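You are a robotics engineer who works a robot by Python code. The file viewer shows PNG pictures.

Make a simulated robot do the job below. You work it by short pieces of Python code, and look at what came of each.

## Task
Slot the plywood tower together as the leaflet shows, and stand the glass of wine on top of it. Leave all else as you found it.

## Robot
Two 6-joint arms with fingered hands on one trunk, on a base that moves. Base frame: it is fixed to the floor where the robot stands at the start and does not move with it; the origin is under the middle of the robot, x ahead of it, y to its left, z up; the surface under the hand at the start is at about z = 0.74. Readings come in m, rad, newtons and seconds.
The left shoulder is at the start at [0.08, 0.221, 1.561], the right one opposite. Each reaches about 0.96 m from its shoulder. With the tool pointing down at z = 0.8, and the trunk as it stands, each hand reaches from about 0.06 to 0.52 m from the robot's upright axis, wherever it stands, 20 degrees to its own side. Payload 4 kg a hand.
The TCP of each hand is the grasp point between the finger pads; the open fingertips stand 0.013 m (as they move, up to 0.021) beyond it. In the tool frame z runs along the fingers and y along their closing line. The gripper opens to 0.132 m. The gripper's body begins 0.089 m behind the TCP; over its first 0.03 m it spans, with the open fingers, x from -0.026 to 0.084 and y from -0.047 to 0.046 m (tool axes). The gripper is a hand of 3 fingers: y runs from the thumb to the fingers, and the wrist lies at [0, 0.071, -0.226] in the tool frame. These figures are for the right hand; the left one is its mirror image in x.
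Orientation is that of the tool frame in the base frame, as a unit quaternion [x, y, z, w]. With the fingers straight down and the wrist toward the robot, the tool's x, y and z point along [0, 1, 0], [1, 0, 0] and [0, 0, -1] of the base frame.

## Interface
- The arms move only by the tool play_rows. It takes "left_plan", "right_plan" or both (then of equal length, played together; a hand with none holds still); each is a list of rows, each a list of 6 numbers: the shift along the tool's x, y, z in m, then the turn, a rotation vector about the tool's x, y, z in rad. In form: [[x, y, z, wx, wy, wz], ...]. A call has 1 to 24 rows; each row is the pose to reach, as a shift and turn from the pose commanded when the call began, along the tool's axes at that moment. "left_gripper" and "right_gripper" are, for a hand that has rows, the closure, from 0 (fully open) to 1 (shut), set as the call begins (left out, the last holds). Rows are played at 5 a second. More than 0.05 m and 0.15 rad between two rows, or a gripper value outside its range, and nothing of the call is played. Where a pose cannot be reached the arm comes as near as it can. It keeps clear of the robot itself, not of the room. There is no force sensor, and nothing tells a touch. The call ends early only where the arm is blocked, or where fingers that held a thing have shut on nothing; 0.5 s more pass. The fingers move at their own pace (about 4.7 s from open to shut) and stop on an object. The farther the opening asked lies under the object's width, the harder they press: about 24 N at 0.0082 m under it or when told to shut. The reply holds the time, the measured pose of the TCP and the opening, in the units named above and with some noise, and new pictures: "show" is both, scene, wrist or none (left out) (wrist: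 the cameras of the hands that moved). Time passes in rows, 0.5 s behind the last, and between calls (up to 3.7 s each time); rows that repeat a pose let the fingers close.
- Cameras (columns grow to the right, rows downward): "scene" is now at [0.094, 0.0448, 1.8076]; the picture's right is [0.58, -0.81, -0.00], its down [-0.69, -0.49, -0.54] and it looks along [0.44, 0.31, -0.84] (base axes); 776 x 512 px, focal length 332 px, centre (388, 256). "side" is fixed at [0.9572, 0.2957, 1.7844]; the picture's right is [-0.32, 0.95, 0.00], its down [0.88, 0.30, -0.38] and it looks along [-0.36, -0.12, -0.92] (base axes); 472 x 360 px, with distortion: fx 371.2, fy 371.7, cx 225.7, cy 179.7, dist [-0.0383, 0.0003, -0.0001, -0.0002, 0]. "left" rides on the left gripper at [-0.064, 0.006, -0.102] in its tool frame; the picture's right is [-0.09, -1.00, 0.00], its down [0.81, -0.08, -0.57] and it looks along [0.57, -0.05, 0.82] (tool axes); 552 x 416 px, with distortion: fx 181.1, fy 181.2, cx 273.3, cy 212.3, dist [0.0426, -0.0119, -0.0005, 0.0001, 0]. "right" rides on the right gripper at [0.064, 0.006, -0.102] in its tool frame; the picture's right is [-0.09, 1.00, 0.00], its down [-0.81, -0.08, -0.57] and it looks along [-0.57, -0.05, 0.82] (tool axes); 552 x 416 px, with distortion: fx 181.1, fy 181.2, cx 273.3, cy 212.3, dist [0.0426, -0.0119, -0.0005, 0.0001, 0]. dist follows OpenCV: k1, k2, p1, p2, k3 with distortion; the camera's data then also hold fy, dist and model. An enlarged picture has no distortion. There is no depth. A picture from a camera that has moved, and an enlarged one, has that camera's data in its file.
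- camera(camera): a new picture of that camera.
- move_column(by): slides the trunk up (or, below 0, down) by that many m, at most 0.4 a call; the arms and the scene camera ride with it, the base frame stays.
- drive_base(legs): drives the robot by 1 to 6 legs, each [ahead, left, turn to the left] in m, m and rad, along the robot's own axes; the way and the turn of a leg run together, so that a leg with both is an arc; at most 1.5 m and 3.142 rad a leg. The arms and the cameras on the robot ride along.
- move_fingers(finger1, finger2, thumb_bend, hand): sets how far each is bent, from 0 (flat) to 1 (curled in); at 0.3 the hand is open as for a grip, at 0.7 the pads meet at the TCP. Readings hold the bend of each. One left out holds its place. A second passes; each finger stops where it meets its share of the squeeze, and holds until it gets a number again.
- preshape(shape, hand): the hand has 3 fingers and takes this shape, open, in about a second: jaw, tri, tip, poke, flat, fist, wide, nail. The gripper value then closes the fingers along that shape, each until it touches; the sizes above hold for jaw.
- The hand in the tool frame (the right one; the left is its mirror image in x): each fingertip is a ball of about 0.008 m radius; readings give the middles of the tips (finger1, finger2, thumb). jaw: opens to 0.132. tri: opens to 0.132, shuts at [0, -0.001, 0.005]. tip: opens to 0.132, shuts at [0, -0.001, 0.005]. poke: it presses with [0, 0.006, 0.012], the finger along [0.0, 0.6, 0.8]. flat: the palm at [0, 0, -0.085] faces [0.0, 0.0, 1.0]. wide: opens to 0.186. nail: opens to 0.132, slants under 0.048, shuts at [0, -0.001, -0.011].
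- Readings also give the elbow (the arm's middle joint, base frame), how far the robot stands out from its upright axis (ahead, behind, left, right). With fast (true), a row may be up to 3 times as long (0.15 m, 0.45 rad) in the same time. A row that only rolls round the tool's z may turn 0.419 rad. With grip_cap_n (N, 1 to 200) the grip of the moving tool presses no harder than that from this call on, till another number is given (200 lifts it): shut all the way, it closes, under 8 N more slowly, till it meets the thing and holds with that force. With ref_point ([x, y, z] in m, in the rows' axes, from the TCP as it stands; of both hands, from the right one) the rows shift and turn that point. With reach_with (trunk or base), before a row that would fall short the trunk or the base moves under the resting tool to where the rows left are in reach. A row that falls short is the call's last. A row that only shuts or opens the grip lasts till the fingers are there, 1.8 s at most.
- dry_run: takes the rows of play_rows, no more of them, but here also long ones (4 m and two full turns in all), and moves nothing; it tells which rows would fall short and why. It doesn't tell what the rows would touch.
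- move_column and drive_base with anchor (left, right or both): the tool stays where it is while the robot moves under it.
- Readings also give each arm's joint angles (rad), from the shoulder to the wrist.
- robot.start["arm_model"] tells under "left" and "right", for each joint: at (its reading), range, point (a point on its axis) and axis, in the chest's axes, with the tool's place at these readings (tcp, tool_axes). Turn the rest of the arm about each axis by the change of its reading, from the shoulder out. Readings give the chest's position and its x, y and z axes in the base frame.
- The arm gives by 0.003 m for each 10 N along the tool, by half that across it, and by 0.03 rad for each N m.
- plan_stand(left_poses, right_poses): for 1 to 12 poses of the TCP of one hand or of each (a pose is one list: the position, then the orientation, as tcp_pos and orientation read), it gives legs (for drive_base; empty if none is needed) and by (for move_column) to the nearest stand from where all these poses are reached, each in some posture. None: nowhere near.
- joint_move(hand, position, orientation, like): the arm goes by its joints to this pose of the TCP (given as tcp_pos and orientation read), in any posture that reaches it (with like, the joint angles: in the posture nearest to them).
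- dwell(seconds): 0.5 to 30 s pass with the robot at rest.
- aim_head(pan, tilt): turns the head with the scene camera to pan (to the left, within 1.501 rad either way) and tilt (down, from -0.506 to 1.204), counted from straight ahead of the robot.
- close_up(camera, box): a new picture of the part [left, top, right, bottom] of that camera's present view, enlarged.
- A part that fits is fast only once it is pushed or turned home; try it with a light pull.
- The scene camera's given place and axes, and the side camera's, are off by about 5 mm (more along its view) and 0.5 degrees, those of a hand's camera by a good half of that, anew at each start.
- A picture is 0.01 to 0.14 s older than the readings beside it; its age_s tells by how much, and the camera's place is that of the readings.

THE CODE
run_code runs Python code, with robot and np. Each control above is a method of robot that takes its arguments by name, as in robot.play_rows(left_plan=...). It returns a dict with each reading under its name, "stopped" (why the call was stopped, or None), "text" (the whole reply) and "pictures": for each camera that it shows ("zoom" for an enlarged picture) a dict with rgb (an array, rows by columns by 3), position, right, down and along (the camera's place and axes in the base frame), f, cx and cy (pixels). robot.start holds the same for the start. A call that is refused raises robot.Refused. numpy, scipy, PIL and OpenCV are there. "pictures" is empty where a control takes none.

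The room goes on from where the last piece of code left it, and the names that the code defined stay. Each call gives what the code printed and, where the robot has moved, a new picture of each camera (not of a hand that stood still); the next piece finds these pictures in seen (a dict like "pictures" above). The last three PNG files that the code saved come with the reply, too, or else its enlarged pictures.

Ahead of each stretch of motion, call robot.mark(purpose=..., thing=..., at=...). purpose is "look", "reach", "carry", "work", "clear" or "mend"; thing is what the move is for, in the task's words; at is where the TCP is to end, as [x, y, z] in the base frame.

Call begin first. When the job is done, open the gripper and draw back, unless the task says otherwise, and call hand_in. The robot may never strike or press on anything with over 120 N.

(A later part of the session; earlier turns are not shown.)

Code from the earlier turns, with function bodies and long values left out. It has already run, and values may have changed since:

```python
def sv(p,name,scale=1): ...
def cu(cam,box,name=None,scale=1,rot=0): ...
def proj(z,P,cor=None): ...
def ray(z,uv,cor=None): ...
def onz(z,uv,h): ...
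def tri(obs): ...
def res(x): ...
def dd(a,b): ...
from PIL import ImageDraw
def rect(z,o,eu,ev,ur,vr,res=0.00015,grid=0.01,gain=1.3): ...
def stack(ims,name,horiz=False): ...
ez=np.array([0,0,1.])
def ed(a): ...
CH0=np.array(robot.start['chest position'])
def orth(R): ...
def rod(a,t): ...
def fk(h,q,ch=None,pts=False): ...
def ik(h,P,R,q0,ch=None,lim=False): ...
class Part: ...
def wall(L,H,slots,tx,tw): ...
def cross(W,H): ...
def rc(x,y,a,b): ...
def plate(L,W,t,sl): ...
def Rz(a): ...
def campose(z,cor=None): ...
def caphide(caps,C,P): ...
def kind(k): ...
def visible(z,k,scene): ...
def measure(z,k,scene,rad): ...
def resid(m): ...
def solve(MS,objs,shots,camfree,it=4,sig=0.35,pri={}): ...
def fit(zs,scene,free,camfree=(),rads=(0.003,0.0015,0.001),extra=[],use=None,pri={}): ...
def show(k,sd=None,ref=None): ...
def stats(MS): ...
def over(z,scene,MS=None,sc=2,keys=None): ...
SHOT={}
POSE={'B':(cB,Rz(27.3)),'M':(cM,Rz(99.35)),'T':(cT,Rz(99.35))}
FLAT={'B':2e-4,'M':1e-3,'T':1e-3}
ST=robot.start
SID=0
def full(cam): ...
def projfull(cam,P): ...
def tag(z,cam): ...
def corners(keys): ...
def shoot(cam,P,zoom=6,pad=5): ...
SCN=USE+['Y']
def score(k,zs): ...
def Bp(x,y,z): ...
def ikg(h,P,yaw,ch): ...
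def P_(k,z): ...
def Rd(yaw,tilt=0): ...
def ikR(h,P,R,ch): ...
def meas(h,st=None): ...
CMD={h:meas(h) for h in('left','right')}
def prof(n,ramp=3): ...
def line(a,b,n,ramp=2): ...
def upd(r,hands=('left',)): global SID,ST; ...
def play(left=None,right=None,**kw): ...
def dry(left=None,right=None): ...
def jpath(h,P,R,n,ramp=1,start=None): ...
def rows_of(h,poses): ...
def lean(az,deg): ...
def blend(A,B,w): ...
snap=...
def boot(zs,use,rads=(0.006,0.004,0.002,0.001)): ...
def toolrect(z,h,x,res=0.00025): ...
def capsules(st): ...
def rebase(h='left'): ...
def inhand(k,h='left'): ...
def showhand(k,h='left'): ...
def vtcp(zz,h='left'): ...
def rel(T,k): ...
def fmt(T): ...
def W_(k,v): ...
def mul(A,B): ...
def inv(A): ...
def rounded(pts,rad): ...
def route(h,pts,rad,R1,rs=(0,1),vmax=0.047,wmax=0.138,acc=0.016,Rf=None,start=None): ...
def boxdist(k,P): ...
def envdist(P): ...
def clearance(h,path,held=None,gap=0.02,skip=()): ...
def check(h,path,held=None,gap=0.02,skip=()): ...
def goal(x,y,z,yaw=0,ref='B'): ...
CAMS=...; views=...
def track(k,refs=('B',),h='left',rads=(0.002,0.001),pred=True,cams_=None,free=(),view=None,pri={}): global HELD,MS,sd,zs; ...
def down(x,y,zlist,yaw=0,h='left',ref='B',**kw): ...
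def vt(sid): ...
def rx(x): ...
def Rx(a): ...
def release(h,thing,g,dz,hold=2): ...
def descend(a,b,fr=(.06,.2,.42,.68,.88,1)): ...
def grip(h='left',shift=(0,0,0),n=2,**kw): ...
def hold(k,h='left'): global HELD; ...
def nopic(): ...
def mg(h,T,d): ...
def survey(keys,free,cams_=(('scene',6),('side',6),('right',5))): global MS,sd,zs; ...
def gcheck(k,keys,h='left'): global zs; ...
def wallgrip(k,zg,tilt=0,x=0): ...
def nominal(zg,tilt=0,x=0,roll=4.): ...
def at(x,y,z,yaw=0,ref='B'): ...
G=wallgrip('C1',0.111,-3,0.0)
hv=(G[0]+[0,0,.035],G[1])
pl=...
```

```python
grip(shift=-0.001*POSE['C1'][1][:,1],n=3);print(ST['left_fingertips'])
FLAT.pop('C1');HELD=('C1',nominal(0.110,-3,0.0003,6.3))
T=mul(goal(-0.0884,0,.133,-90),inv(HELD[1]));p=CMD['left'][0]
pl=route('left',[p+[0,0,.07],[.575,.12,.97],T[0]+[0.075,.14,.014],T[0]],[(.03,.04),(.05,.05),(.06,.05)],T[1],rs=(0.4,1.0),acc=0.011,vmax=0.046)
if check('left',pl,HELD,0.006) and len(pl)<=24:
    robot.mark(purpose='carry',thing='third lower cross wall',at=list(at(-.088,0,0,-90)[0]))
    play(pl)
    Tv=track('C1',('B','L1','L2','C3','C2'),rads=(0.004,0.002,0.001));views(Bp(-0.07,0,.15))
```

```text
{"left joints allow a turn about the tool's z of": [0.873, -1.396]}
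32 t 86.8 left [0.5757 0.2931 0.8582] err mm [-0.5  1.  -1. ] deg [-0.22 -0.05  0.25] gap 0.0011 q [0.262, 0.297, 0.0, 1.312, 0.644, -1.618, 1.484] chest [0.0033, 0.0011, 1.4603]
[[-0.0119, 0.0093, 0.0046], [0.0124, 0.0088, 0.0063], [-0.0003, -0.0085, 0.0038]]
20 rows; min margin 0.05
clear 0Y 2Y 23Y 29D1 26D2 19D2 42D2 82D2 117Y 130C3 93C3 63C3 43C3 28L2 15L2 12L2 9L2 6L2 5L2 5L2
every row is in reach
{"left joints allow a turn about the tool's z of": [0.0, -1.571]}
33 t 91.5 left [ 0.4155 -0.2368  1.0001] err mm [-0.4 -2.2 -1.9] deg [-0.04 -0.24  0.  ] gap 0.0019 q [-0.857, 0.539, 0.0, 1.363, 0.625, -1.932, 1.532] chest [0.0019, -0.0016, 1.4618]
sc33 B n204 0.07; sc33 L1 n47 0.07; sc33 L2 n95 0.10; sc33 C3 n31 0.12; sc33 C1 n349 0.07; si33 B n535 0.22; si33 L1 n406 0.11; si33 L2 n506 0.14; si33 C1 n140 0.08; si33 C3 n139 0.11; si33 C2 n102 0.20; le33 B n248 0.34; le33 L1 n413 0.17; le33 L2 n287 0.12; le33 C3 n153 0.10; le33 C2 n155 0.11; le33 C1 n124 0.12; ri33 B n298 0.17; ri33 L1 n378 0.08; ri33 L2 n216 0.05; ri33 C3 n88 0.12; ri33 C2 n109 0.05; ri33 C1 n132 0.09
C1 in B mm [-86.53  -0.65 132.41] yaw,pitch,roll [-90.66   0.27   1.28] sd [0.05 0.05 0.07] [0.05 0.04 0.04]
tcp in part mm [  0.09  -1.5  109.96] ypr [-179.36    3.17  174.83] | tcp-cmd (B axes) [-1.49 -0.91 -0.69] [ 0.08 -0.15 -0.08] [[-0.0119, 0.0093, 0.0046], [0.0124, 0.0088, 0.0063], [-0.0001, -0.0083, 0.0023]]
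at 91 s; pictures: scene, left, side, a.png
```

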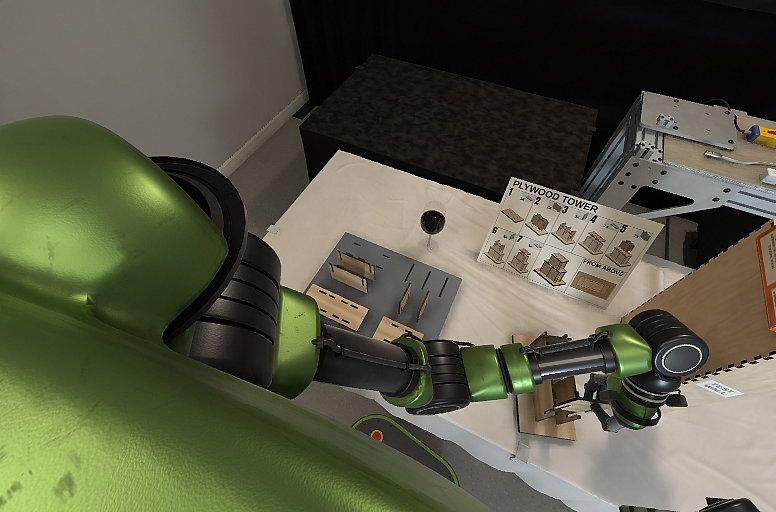

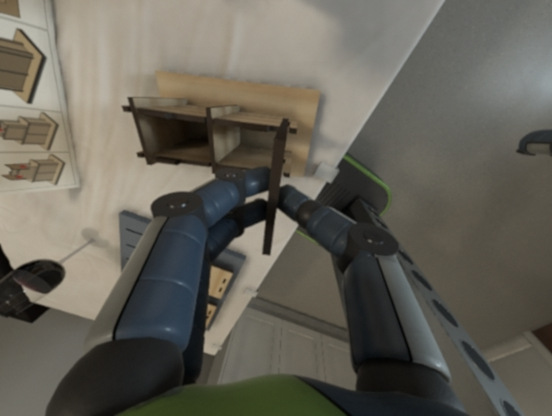

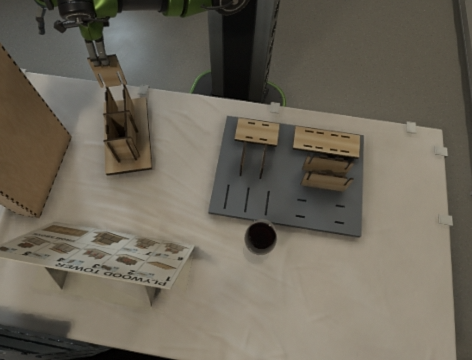

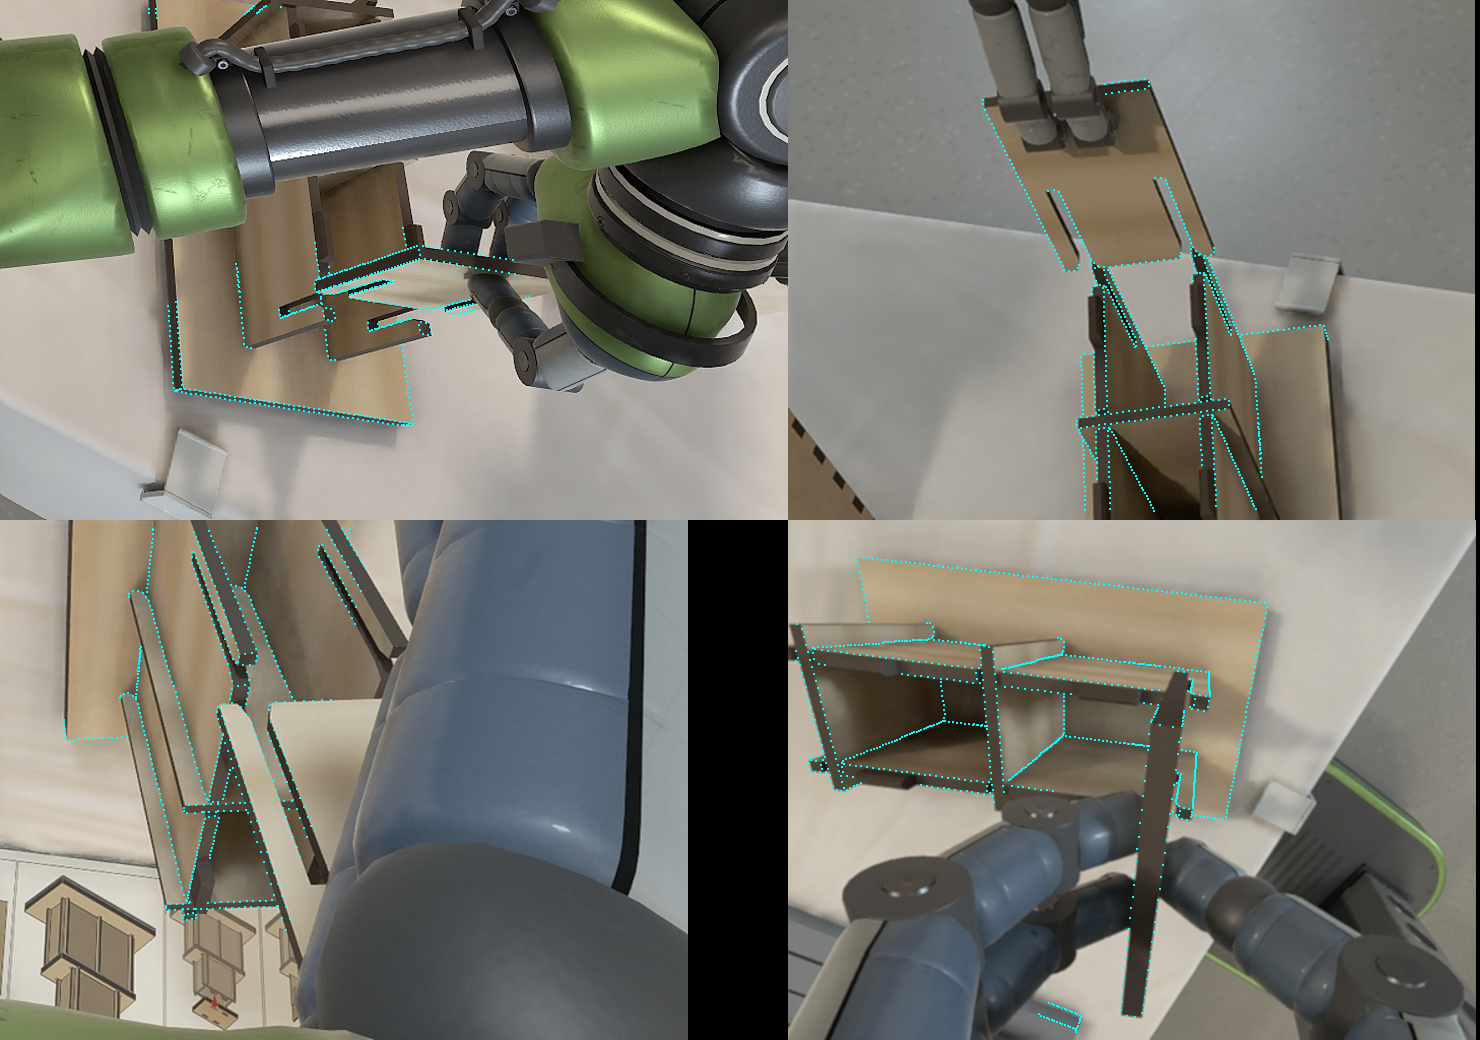

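```python
hold('C1')
robot.mark(purpose='work',thing='third lower cross wall into the long walls',at=list(at(-.088,0,0,-90)[0]))
play(line(CMD['left'],at(-.089,-.0005,.126,-90),2,1)+[at(-.089,-.0007,z,-90) for z in(.122,.117,.111,.102,.091,.080,.072,.068)])
Tv=track('C1',('B','L1','L2','C3','C2'),free=('L1','L2'));nopic()
```

```text
{"left joints allow a turn about the tool's z of": [0.349, -1.571]}
34 t 94.4 left [ 0.4163 -0.2358  0.9384] err mm [ 0.6 -1.6  0.8] deg [ 0.12 -0.09 -0.19] gap 0.0019 q [-0.846, 0.517, 0.0, 1.211, 0.616, -1.789, 1.431] chest [0.0019, -0.0017, 1.4618]
sc34 B n230 0.07; sc34 L1 n43 0.32; sc34 L2 n117 0.14; sc34 C3 n62 0.10; sc34 C1 n220 0.12; si34 B n397 0.14; si34 L1 n199 0.09; si34 L2 n290 0.09; si34 C2 n78 0.09; si34 C1 n75 0.07; si34 C3 n108 0.10; le34 B n343 0.43; le34 L1 n558 0.14; le34 L2 n276 0.14; le34 C3 n219 0.10; le34 C2 n244 0.13; le34 C1 n68 0.12; ri34 B n402 0.20; ri34 L1 n604 0.07; ri34 L2 n242 0.10; ri34 C3 n117 0.06; ri34 C2 n143 0.06; ri34 C1 n381 0.06
C1 in B mm [-88.31  -1.3   68.63] yaw,pitch,roll [-89.97   0.08  -0.26] sd [0.05 0.06 0.08] [0.04 0.03 0.07]
L1 in B mm [ -0.33 -25.97  -0.03] yaw,pitch,roll [ 0.05 -0.01  0.04] sd [0.08 0.07 0.08] [0.04 0.04 0.02]
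L2 in B mm [-0.47 25.88  0.06] yaw,pitch,roll [ 0.06 -0.   -0.02] sd [0.07 0.08 0.07] [0.05 0.05 0.02]
tcp in part mm [ -0.14  -1.34 109.89] ypr [-179.56    3.14  174.46] | tcp-cmd (B axes) [-0.14 -1.46 -0.1 ] [ 0.19 -0.26 -0.23] [[-0.0119, 0.0093, 0.0046], [0.0124, 0.0088, 0.0063], [-0.0001, -0.0083, 0.0023]]
at 94 s; pictures: scene, left, side, a.png
```

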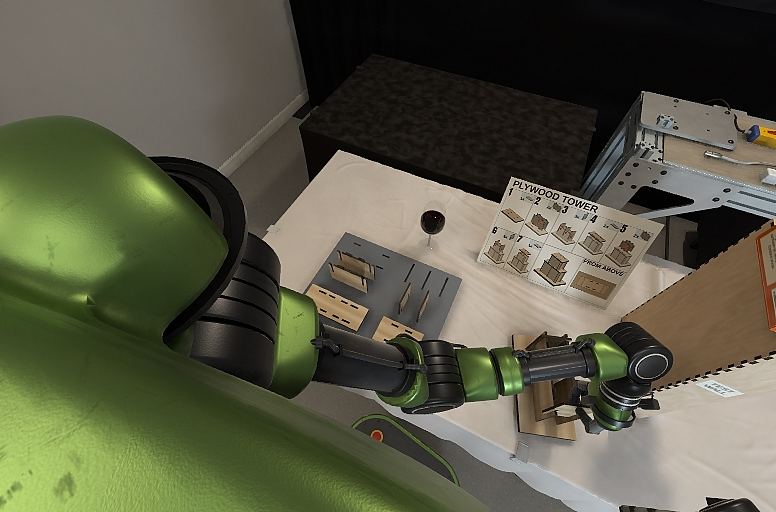

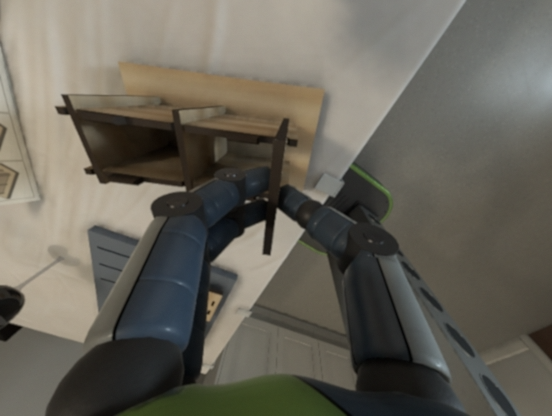

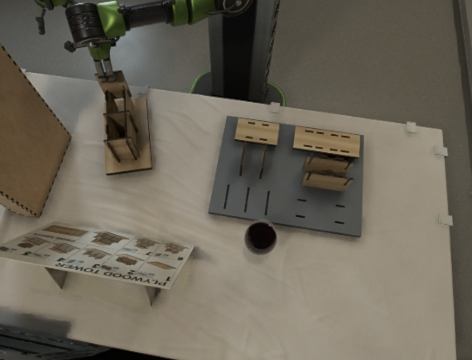

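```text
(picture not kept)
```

```python
hold('C1')
play([at(-.0883,-.0002,z,-90) for z in(.066,.062,.058,.054,.049,.042,.034,.026,.019,.013,.008,.004,.001,-.0015)])
POSE['C1']=goal(-.0883,0,0.0005,-90)
Tv=track('C1',('B','L1','L2','C3','C2'),pred=False,free=('L1','L2','C2','C3'));views(Bp(-0.05,0,.1))
```

```text
{"left joints allow a turn about the tool's z of": [4.363, -1.571]}
35 t 97.6 left [ 0.4145 -0.2344  0.8691] err mm [-0.2 -1.1  1.6] deg [ 0.11  0.03 -0.16] gap 0.0023 q [-0.846, 0.522, 0.0, 1.002, 0.599, -1.62, 1.312] chest [0.0016, -0.0017, 1.4618]
sc35 B n221 0.07; sc35 L1 n36 0.14; sc35 L2 n128 0.13; sc35 C3 n129 0.06; sc35 C1 n171 0.05; si35 B n434 0.12; si35 L1 n158 0.09; si35 L2 n291 0.07; si35 C3 n114 0.10; si35 C2 n80 0.08; si35 C1 n41 0.19; le35 B n234 0.35; le35 L1 n398 0.15; le35 L2 n90 0.15; le35 C3 n64 0.14; le35 C2 n182 0.09; le35 C1 n97 0.10; ri35 B n261 0.16; ri35 L1 n312 0.05; ri35 L2 n77 0.06; ri35 C3 n63 0.07; ri35 C2 n80 0.08; ri35 C1 n216 0.08
C1 in B mm [-87.99   0.48  -0.03] yaw,pitch,roll [-90.27  -0.23   0.12] sd [0.06 0.06 0.11] [0.05 0.04 0.05]
L1 in B mm [ -0.3  -25.86   0.05] yaw,pitch,roll [-0.06 -0.03 -0.45] sd [0.08 0.07 0.11] [0.04 0.05 0.02]
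L2 in B mm [-0.31 26.05 -0.  ] yaw,pitch,roll [-0.08 -0.03 -0.52] sd [0.07 0.08 0.1 ] [0.04 0.05 0.02]
C2 in B mm [-0.44  0.31 -0.11] yaw,pitch,roll [-90.03  -0.04   0.  ] sd [0.12 0.11 0.1 ] [0.06 0.06 0.14]
C3 in B mm [88.22  0.24 -0.03] yaw,pitch,roll [-90.09  -0.03   0.33] sd [0.1  0.09 0.1 ] [0.07 0.06 0.1 ]
tcp in part mm [ -0.11  -1.37 109.52] ypr [-179.24    2.98  174.77] | tcp-cmd (B axes) [-0.08 -0.35  1.  ] [ 0.12 -0.07 -0.2 ] [[-0.0119, 0.0093, 0.0046], [0.0124, 0.0088, 0.0063], [-0.0001, -0.0083, 0.0023]]
at 98 s; pictures: scene, left, side, a.png
```

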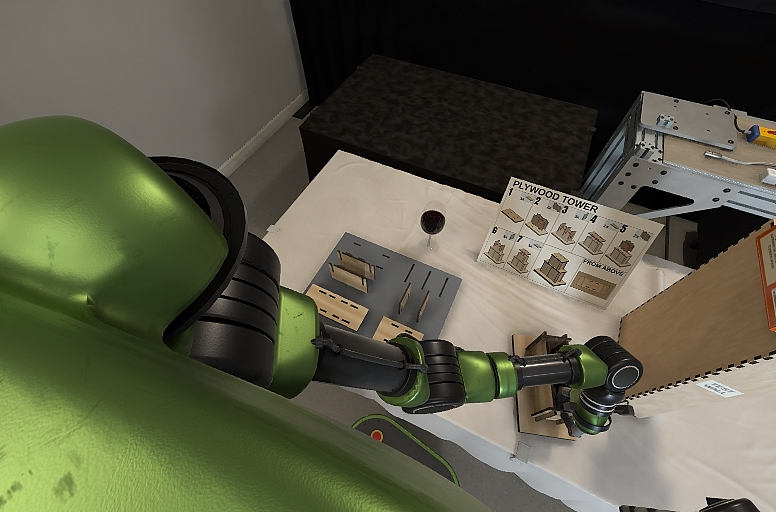

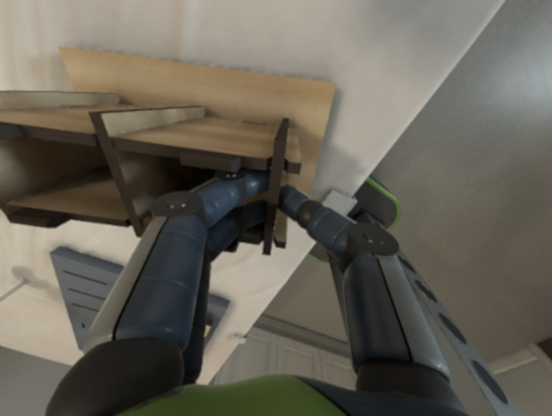

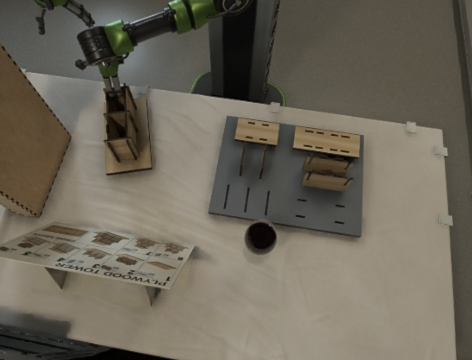

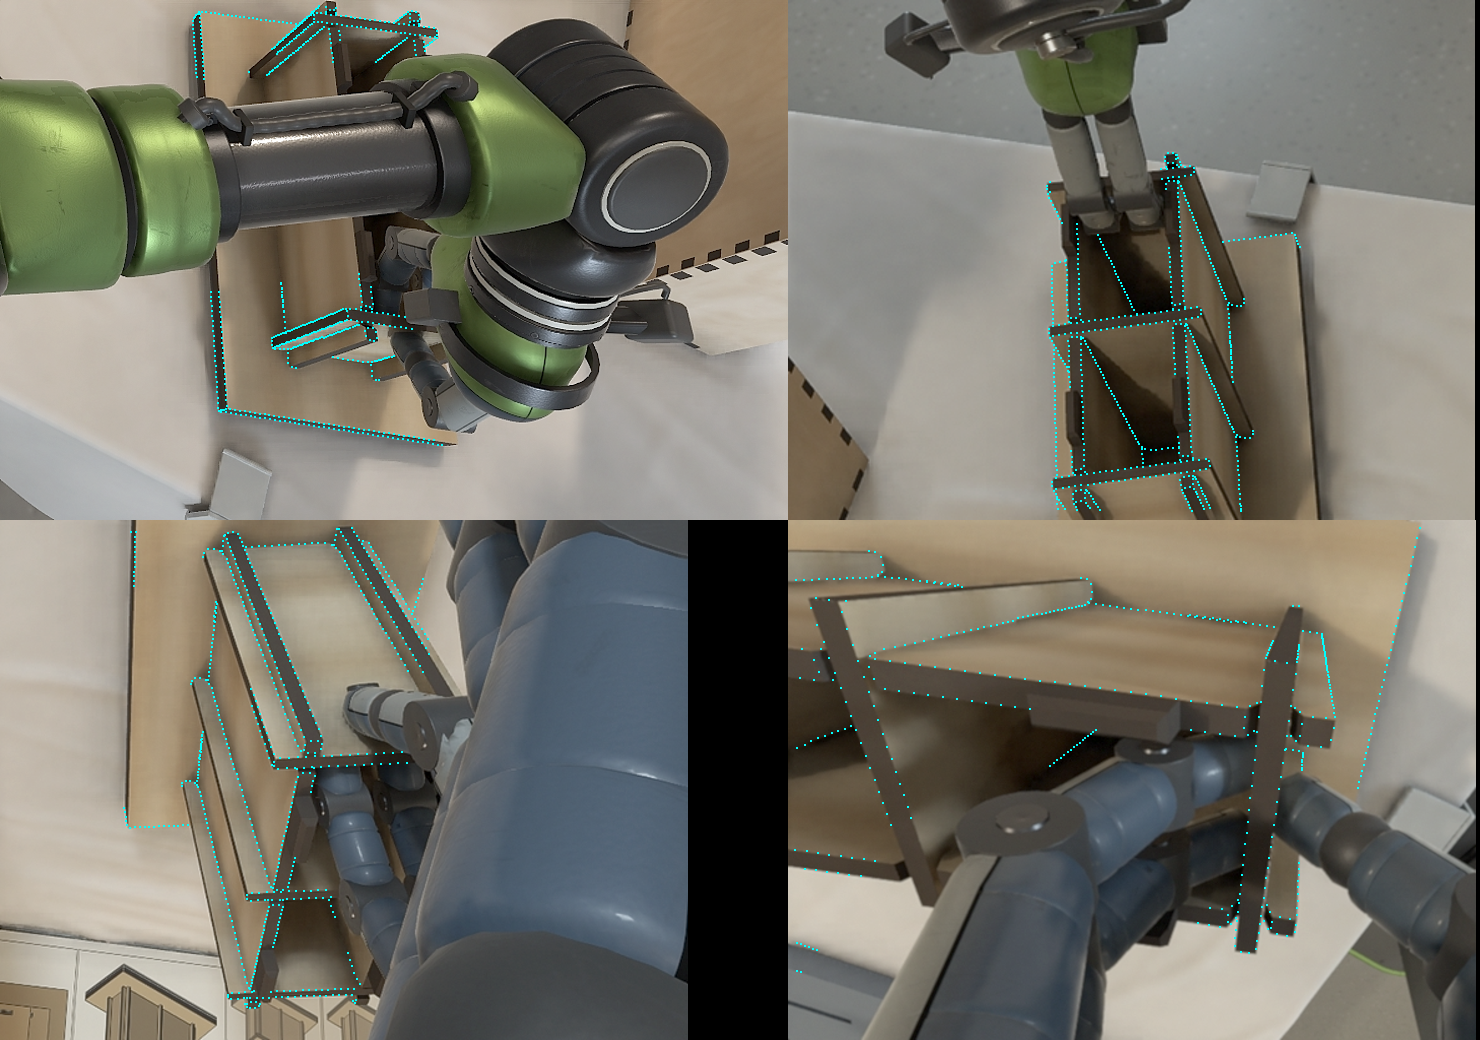

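```python
release('left','third lower cross wall',0.86,0.05)
G=mul(POSE['M'],(np.array([0,0.0003,0.001]),Rd(90)@Rx(-0.8)));hv=(G[0]+[0,0,.04],G[1])
pl=route('left',[np.r_[.42,-.15,.93],np.r_[.40,.12,.93],np.r_[G[0][:2],.89],hv[0]],[(.04,.04),(.08,.1),(.1,.05)],G[1],rs=(0.02,0.93),wmax=0.147,acc=0.02)
ok=check('left',pl,None,0.095);print([round(float(ikR('left',p,R,np.array(ST['chest position']))[0]),2) for p,R in pl])
```

```text
{"left joints allow a turn about the tool's z of": [0.524, -1.571]}
36 t 100.3 left [ 0.4131 -0.2322  0.9175] err mm [-1.6  1.1  0. ] deg [ 0.11  0.03 -0.16] gap 0.0193 q [-0.845, 0.503, 0.0, 1.175, 0.609, -1.747, 1.401] chest [0.0019, -0.0016, 1.4618]
24 rows; min margin 0.2
clear 23L2* 26L2* 27L2* 46C1* 65C1* 87C1* 108L2* 125C2* 124D2* 108D2* 99D2* 97D2* 98D2* 96D2* 79D2* 69D2* 68D1* 61D1* 63D1* 48S2* 34S2* 28S2* 25S2* 24S2*
left hand would fall short: row 19, 20, 21, 22, 23, 24 (row 19: the arm would meet the robot's body; short by 0.031 m and 0.122 rad; another posture of the arm reaches the last pose; with reach_with the robot looks for a place from which the rows are in reach)
[0.24, 0.21, 0.2, 0.22, 0.25, 0.29, 0.33, 0.38, 0.42, 0.47, 0.49, 0.46, 0.43, 0.41, 0.4, 0.39, 0.38, 0.39, 0.4, 0.42, 0.48, 0.53, 0.59, 0.6]
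at 100 s; pictures: scene, left, side
```

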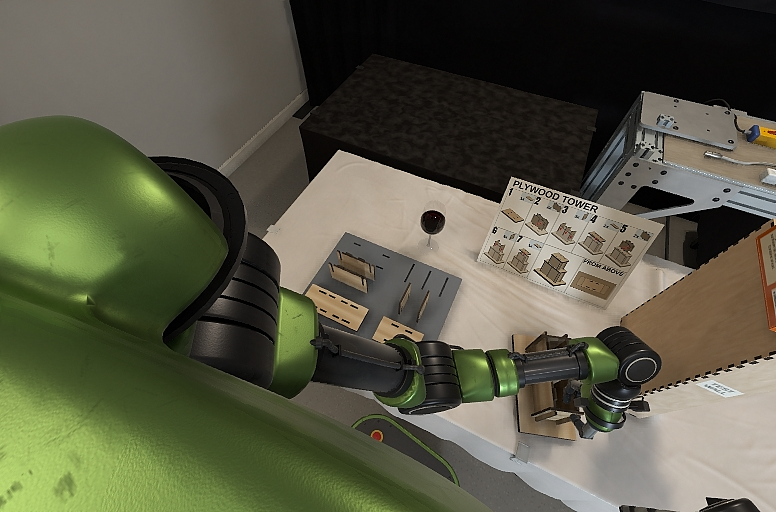

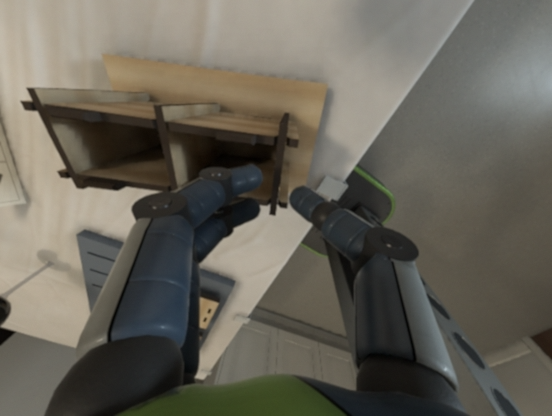

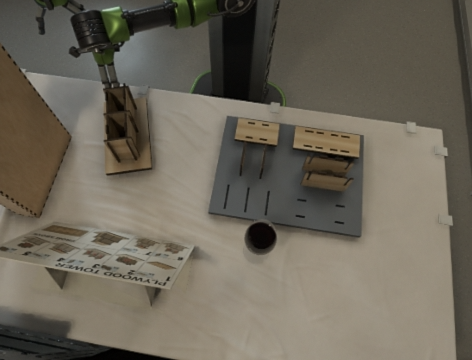

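```python
ch=np.array(ST['chest position']);print([ikR('left',p,R,ch)[1][:2].round(2).tolist() for p,R in pl[14:21]])
ch2=ch+[0,0,.1]
def margins(pl,ch=None,h='left'): print([round(float(ikR(h,p,R,np.array(ST['chest position']) if ch is None else ch)[0]),2) for p,R in pl])
PM=mul(POSE['M'],(np.zeros(3),Rz(180)))
HM=(np.array([0,0.0003,0.001]),Rd(90)@Rx(-0.8))
G=mul(PM,HM);hv=(G[0]+[0,0,.035],G[1]);st=(CMD['left'][0]+[0,0,.1],CMD['left'][1])
pl=route('left',[np.r_[.40,-.12,.95],np.r_[.36,.08,.83],hv[0]],[(.04,.04),(.08,.1)],G[1],rs=(0.3,1),start=st);print(len(pl));margins(pl,ch2)
T=mul(goal(0,0,.15),HM)
pl=route('left',[G[0]+[0,0,.035],np.r_[.36,.10,.825],np.r_[.42,-.04,.925],T[0]],[(.015,.04),(.05,.05),(.04,.04)],T[1],rs=(0.42,.97),start=G);print(len(pl));margins(pl,ch2)
for k in('S1','S2'):
    for z in(0,.1): T=wallgrip(k,.075+z);print(k,ikR('left',*T,ch2))
for tl in(0,-4,-8):
    print(tl,[mg('left',mul(goal(x,0,.132+z,-90),inv(nominal(.081,tl,0,6))),ch2-CH0) for x in(-.053,.053) for z in(0,.103)])
```

```text
[[0.03, -0.34], [0.11, -0.36], [0.2, -0.38], [0.3, -0.39], [0.4, -0.4], [0.52, -0.38], [0.65, -0.36]]
18
[0.26, 0.25, 0.24, 0.24, 0.24, 0.24, 0.24, 0.24, 0.22, 0.18, 0.13, 0.09, 0.07, 0.06, 0.08, 0.11, 0.13, 0.13]
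24
[0.23, 0.15, 0.1, 0.07, 0.06, 0.05, 0.06, 0.09, 0.13, 0.17, 0.21, 0.26, 0.32, 0.39, 0.47, 0.55, 0.64, 0.74, 0.85, 0.76, 0.59, 0.43, 0.39, 0.39]
S1 (np.float64(0.43830337059656266), array([ 0.5452,  0.1222,  0.    ,  1.1729,  0.3451, -0.7223,  2.5637]))
S1 (np.float64(0.31554700285161896), array([ 0.5452,  0.0561,  0.    ,  1.5528,  0.2652, -1.022 ,  2.6864]))
S2 (np.float64(0.49654574506715843), array([ 0.598 , -0.0093,  0.    ,  1.3285,  0.3745, -0.7626,  2.5054]))
S2 (np.float64(0.37052323299408707), array([ 0.598 , -0.0672,  0.    ,  1.6888,  0.2958, -1.0486,  2.6314]))
0 [' 0.35', ' 0.09', '-0.10', ' 0.09']
-4 [' 0.37', ' 0.12', ' 0.16', ' 0.10']
-8 [' 0.39', ' 0.15', ' 0.29', ' 0.12']
at 100 s; pictures: none, as the robot has not moved
```

```python
POSE['M']=PM
robot.mark(purpose='reach',thing='middle deck',at=list(G[0]))
def column(by):
    r=robot.move_column(by=by)
    for h in CMD: CMD[h]=(CMD[h][0]+[0,0,by],CMD[h][1])
    upd(r,['left','right'])
column(0.10)
pl=route('left',[np.r_[.40,-.12,.95],np.r_[.36,.08,.83],hv[0]],[(.04,.04),(.08,.1)],G[1],rs=(0.3,1))
if check('left',pl,None,0.096):
    play(pl,left_gripper=0.28)
    LOW=['B','L1','L2','C3','C2','C1']
    zs=snap(LOW,(('scene',6),('side',6),('right',5)));boot(zs,LOW,(0.003,0.0015))
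    survey(LOW,LOW[1:])
    Tv=gcheck('M',['M','T','S2','D1','D2']);nopic()
```

```text
37 t 102.0 left [ 0.414  -0.2325  1.0156] err mm [-0.7  0.8 -1.9] deg [ 0.11  0.03 -0.16] gap 0.0193 q [-0.845, 0.503, 0.0, 1.169, 0.609, -1.745, 1.398] chest [0.0014, -0.002, 1.5609]
37 t 102.0 right [ 0.3098 -0.4226  1.0566] err mm [-0.2  0.2 -2. ] deg [0.22 0.06 0.  ] gap 0.132 q [0.625, -0.351, 0.0, 2.292, -0.29, -1.306, -2.704] chest [0.0014, -0.002, 1.5609]
18 rows; min margin 0.06
clear 99arm* 102L2* 84L2* 80L2* 87C2* 107C2* 138C2* 103Y* 66T* 42T* 28D2* 25D1* 20D1* 30M* 29M* 27S2* 25S2* 24S2*
every row is in reach
{"left joints allow a turn about the tool's z of": [2.443, -3.491]}
38 t 106.7 left [0.3343 0.4118 0.8179] err mm [-0.2  0.5 -0.3] deg [0.   0.02 0.05] gap 0.0942 q [0.562, 0.075, 0.0, 1.175, -0.264, -1.881, -0.398] chest [0.0014, 0.0002, 1.5609]
L1 in B mm [ -0.35 -25.79  -0.17] yaw,pitch,roll [-0.06 -0.05  0.07] sd [0.11 0.1  0.12] [0.05 0.06 0.02]
L2 in B mm [-0.22 26.11 -0.08] yaw,pitch,roll [-0.07 -0.09 -0.01] sd [0.08 0.08 0.11] [0.04 0.05 0.02]
C3 in B mm [88.16  0.27 -0.1 ] yaw,pitch,roll [-90.08   0.04   0.32] sd [0.11 0.09 0.11] [0.06 0.06 0.1 ]
C2 in B mm [-0.45  0.38 -0.2 ] yaw,pitch,roll [-90.06   0.02   0.01] sd [0.11 0.08 0.11] [0.05 0.06 0.07]
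C1 in B mm [-87.96   0.47  -0.29] yaw,pitch,roll [-90.13  -0.     0.1 ] sd [0.07 0.08 0.1 ] [0.05 0.04 0.05]
le38 S2 n112 0.23; le38 M n356 0.15
tcp in M mm [-1.12  0.76 35.8 ] ypr [179.9   -0.13 179.19] [0.16 0.09 0.05 0.66 0.94 0.68]
at 107 s; pictures: scene, right, left, side, a.png
```

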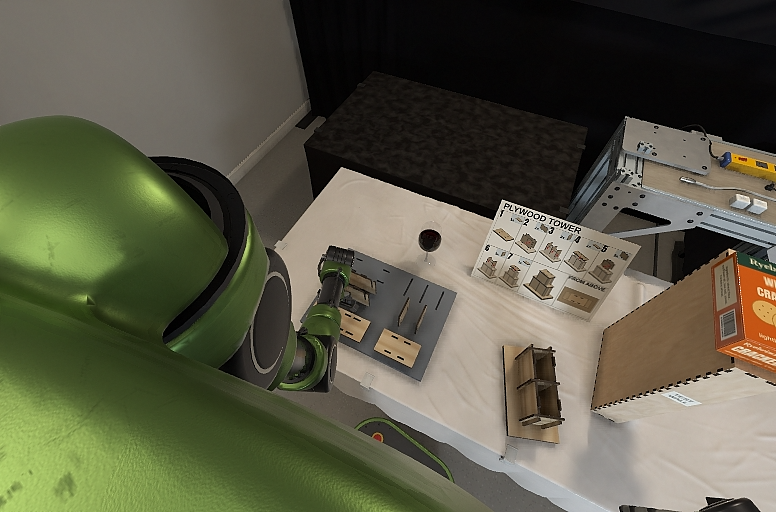

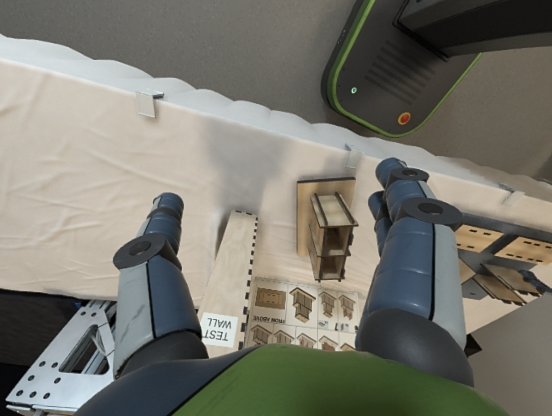

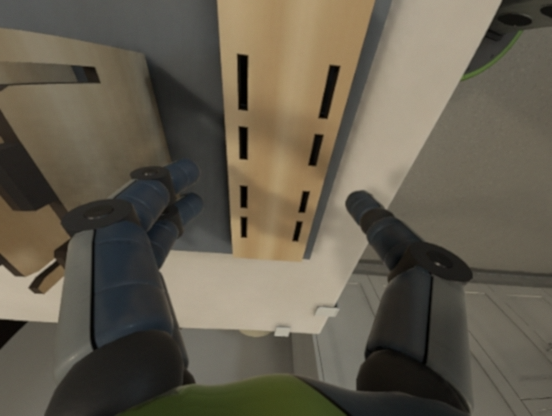

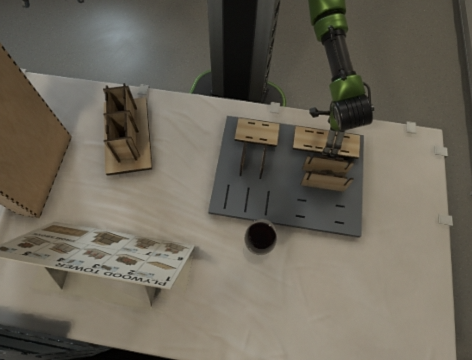

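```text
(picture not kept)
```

```python
ims=[]
for t in ST['left_fingertips']:
    P=Tv[0]+Tv[1]@t;z=shoot('left',P,8,pad=1)[0];im=over(z,[],None,1);d=ImageDraw.Draw(im);C=campose(z)[0]
    for dz,col in((0,(255,255,0)),(0.0025,(255,0,0))):
        Q=P-[0,0,dz];v=(Q-C)/np.linalg.norm(Q-C);a=np.cross(v,ez);a/=np.linalg.norm(a);b=np.cross(v,a)
        for u,w in proj(z,[Q+.008*(a*np.cos(s)+b*np.sin(s)) for s in np.linspace(0,6.28,60)]): d.rectangle([u-1,w-1,u,w],fill=col)
    ims.append(im.crop((120,50,440,370)).resize((480,480)))
stack(ims,'a.png',True);print(ST['left_fingertips'])
```

```text
[[-0.0114, 0.0552, 0.005], [0.012, 0.0549, 0.005], [0.0004, -0.0557, 0.0041]]
at 107 s; pictures: a.png
```

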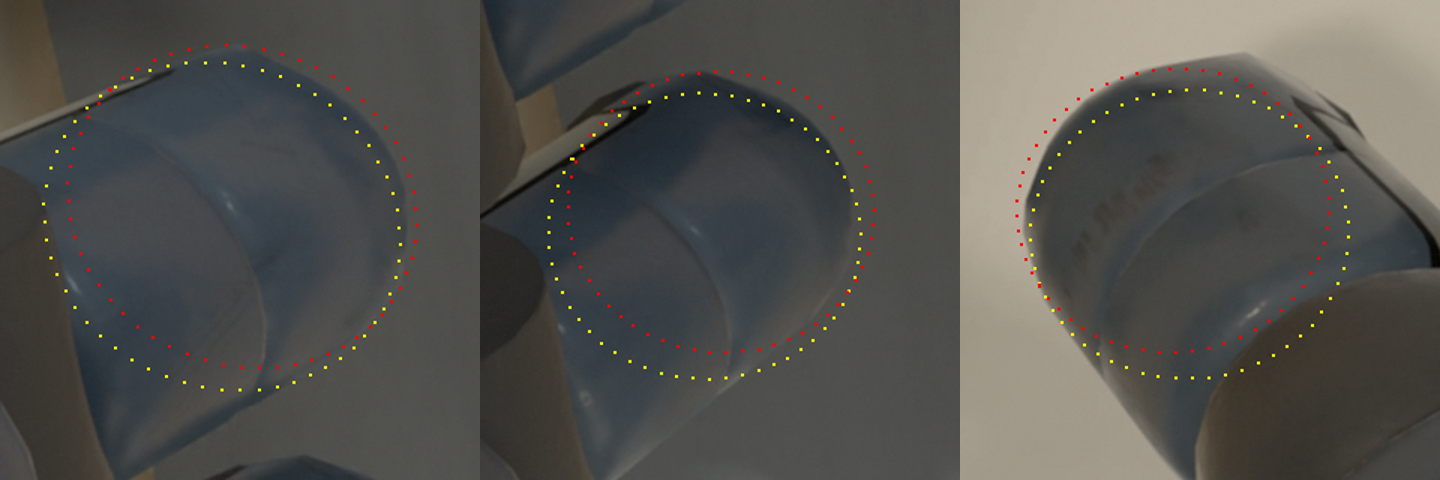

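```python
HM=(np.array([0,0.0003,-0.001]),Rd(90)@Rx(-0.8))
G=mul(POSE['M'],(HM[0]+[0.0008,-0.0003,0],HM[1]))
play(line(CMD['left'],G,5),left_gripper=0.33)
Tv=gcheck('M',['M','T','S2','D1','D2'])
grip(n=3);print(ST['left_fingertips'])
FLAT.pop('M');PM=POSE['M']
Tv=track('M',('S2','T','S1'),pred=False,cams_=CAMS[:3]);print(fmt(rel(POSE['M'],PM)));views(POSE['M'][0],zooms=(('side',4),('left',1.6)))
```

```text
{"left joints allow a turn about the tool's z of": [2.443, -3.316]}
39 t 108.0 left [0.3348 0.4114 0.7805] err mm [ 0.5  0.9 -0.7] deg [0.   0.02 0.05] gap 0.0872 q [0.559, 0.136, 0.0, 0.976, -0.253, -1.749, -0.36] chest [0.0016, 0.0003, 1.5609]
le39 M n582 0.11; le39 S2 n33 1.10
tcp in M mm [-0.2   1.24 -1.24] ypr [179.89  -0.11 179.24] [0.12 0.09 0.05 0.59 0.93 0.66]
{"left joints allow a turn about the tool's z of": [2.443, -3.316]}
40 t 109.6 left [0.3348 0.4114 0.7805] err mm [ 0.5  0.9 -0.7] deg [0.   0.02 0.05] gap 0.0695 q [0.559, 0.136, 0.0, 0.976, -0.251, -1.749, -0.36] chest [0.0015, 0.0003, 1.5609]
[[-0.012, 0.045, 0.0054], [0.0119, 0.045, 0.0044], [0.0004, -0.0418, 0.0048]]
sc40 S2 n110 0.05; sc40 T n303 0.06; sc40 S1 n99 0.07; sc40 M n143 0.16; si40 S2 n278 0.12; si40 T n355 0.08; si40 M n480 0.15; si40 S1 n200 0.09; le40 S2 n35 0.74; le40 M n139 0.60
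M in B mm [134.52 612.01  20.61] yaw,pitch,roll [-108.27    0.46   -0.78] sd [0.08 0.06 0.14] [0.08 0.11 0.05]
tcp in part mm [0.77 1.82 0.14] ypr [-179.85    0.51  178.39] | tcp-cmd (B axes) [ 2.75 -0.04 -1.59] [-0.1  -0.04 -0.11] [[-0.012, 0.045, 0.0054], [0.0119, 0.045, 0.0044], [0.0004, -0.0418, 0.0048]]
mm [-0.79  0.8  -2.7 ] ypr [-0.27  0.43 -0.74]
at 110 s; pictures: scene, left, side, a.png
```

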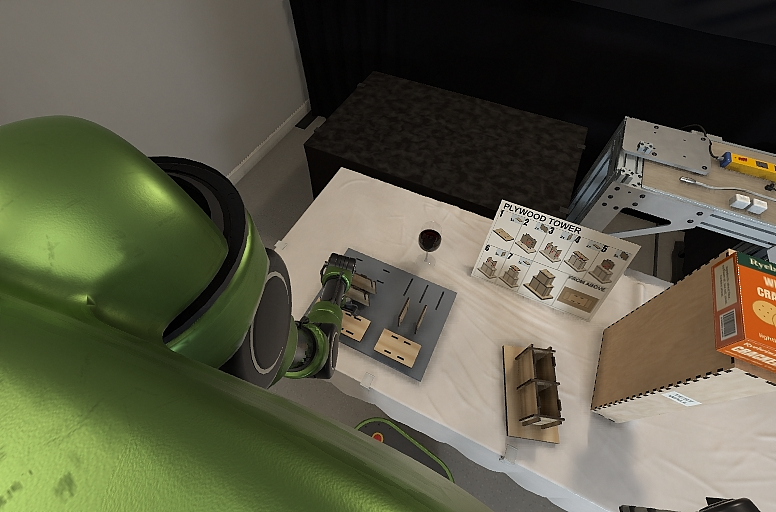

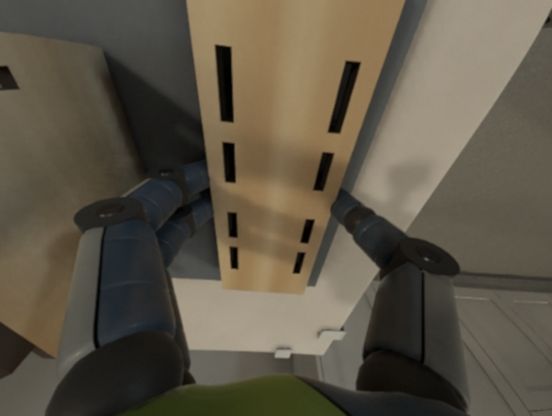

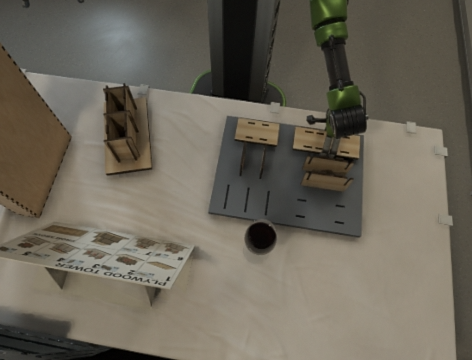

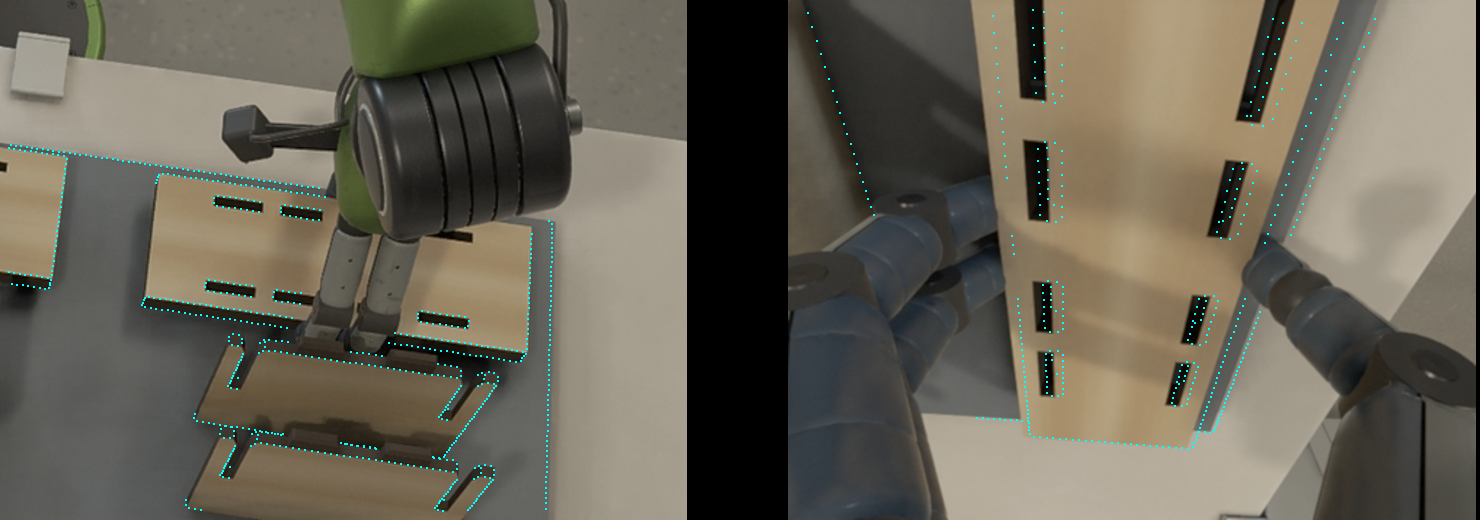

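```python
SHOT[('left',SID)]=np.zeros(6);POSE['M']=mul(PM,(np.array([0,.0028,.0005]),np.eye(3)))
MS,sd=fit(zs,SCN,['M'],rads=(0.003,0.002,0.001),use=['M','T','S1','S2']);stats(MS);print(fmt(rel(POSE['M'],PM)),fmt(rel(vtcp(zs),'M')))
hold('M')
T=at(-.0003,0,.132+.02);p=CMD['left'][0]
pl=route('left',[p+[0,0,.04],np.r_[.35,.10,.825],np.r_[.415,-.03,.93],T[0]],[(.018,.04),(.05,.05),(.04,.04)],T[1],rs=(0.42,.98),wmax=0.146,vmax=0.048)
ok=check('left',pl,HELD,0.072);margins(pl);views(POSE['M'][0],zooms=(('side',4),('left',1.6)))
```

```text
sc40 M n259 0.06; sc40 T n304 0.06; sc40 S1 n99 0.06; sc40 S2 n110 0.05; si40 M n486 0.14; si40 T n355 0.09; si40 S2 n278 0.13; si40 S1 n200 0.10; le40 M n547 0.11; le40 S2 n45 0.52
mm [0.03 2.7  0.45] ypr [-0.12  0.09 -0.44] mm [-0.22 -1.47 -1.54] ypr [180.    -0.1  178.77]
23 rows; min margin 0.05
clear 12Y* 27Y* 30T 28T 29T* 29T* 29T* 30T* 35T* 47T 63T 78T 90C2 78C2 69L2 56L2 44L2 31L2 22L2 16L2* 13L1* 11L1* 11L2
every row is in reach
[0.23, 0.15, 0.09, 0.06, 0.05, 0.05, 0.06, 0.09, 0.13, 0.17, 0.21, 0.26, 0.33, 0.4, 0.49, 0.59, 0.7, 0.82, 0.79, 0.61, 0.45, 0.38, 0.38]
at 110 s; pictures: scene, side, a.png
```

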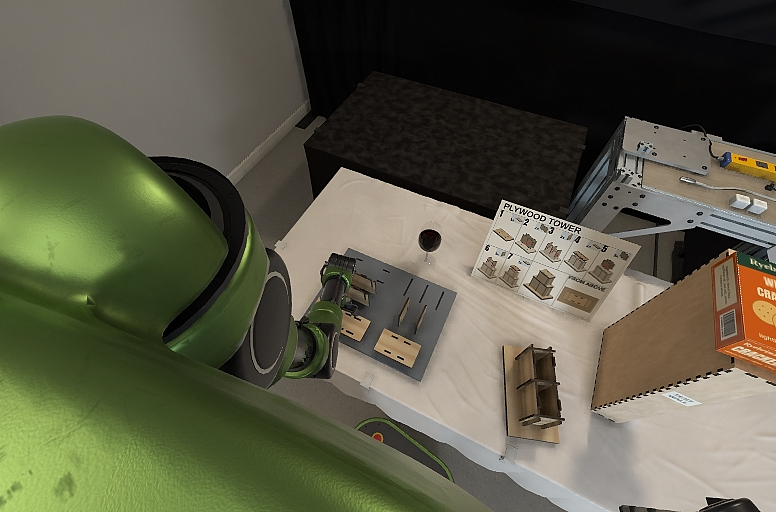

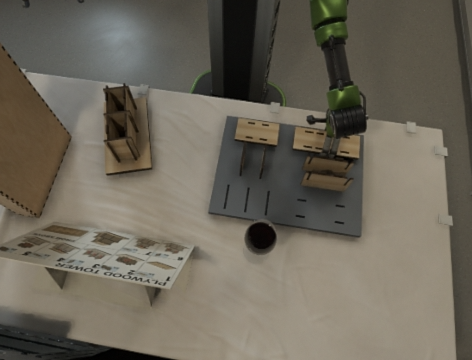

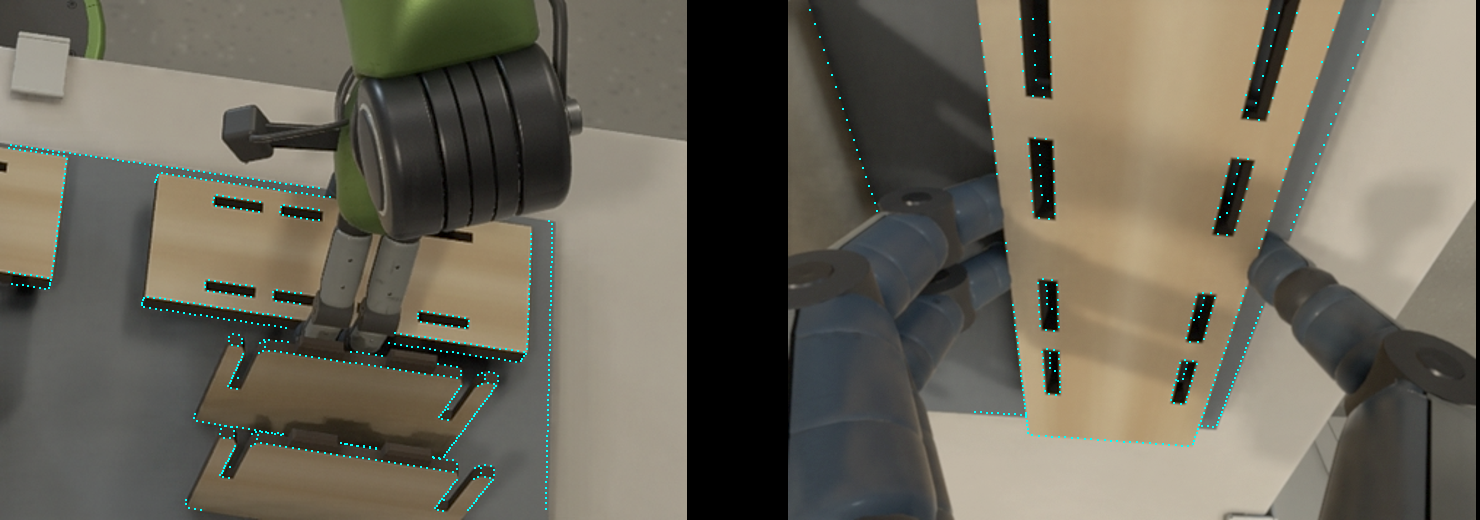

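```python
T=at(-.0003,0,.132+.021)
pl=route('left',[p+[0,0,.04],np.r_[.35,.10,.825],np.r_[.415,-.03,.945],T[0]],[(.018,.04),(.05,.05),(.04,.04)],T[1],rs=(0.42,.97),wmax=0.146,vmax=0.048)
if check('left',pl,HELD,0.072) and len(pl)<=24:
    robot.mark(purpose='carry',thing='middle deck',at=list(at(0,0,.132)[0]))
    play(pl)
    Tv=track('M',LOW,rads=(0.004,0.002,0.001));views(Bp(0,0,.13),zooms=(('scene',4),('side',3.5),('right',3.5),('left',1.5)))
```

```text
23 rows; min margin 0.05
clear 12Y* 27Y* 30T 28T 28T* 29T* 29T* 30T* 36T* 51T 68T 85T 92C2 84C2 76L2 67L2 55L2 42L2 31L2 22L2* 17L1* 13L1* 12L2
every row is in reach
{"left joints allow a turn about the tool's z of": [1.047, -0.175]}
41 t 115.4 left [ 0.4963 -0.1947  0.9122] err mm [-0.3  1.1  1.7] deg [-0.13 -0.25  0.11] gap 0.0692 q [-0.749, 0.438, 0.0, 0.955, 0.305, -0.764, 2.644] chest [0.0036, -0.0019, 1.5608]
sc41 B n279 0.07; sc41 L2 n135 0.20; sc41 C2 n142 0.10; sc41 C1 n197 0.08; sc41 M n392 0.08; sc41 L1 n16 0.21; si41 B n366 0.13; si41 L2 n162 0.10; si41 C2 n23 0.28; si41 C1 n6 0.41; si41 M n277 0.12; si41 L1 n88 0.06; si41 C3 n107 0.11; le41 B n45 0.16; le41 C2 n27 0.15; le41 M n355 0.19; le41 L2 n3 1.18; le41 C1 n8 0.16; ri41 B n193 0.09; ri41 L1 n232 0.09; ri41 L2 n129 0.11; ri41 C3 n40 0.07; ri41 C2 n52 0.06; ri41 C1 n176 0.10; ri41 M n456 0.08
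M in B mm [  0.33  -0.3  153.18] yaw,pitch,roll [ 0.18 -0.24 -0.21] sd [0.04 0.03 0.06] [0.06 0.04 0.02]
tcp in part mm [-0.05 -1.53 -1.54] ypr [179.97  -0.18 178.59] | tcp-cmd (B axes) [-0.19  0.85  0.12] [-0.03  0.03  0.03] [[-0.012, 0.045, 0.0054], [0.0119, 0.045, 0.0044], [0.0004, -0.0418, 0.0048]]
at 115 s; pictures: scene, left, side, a.png
```

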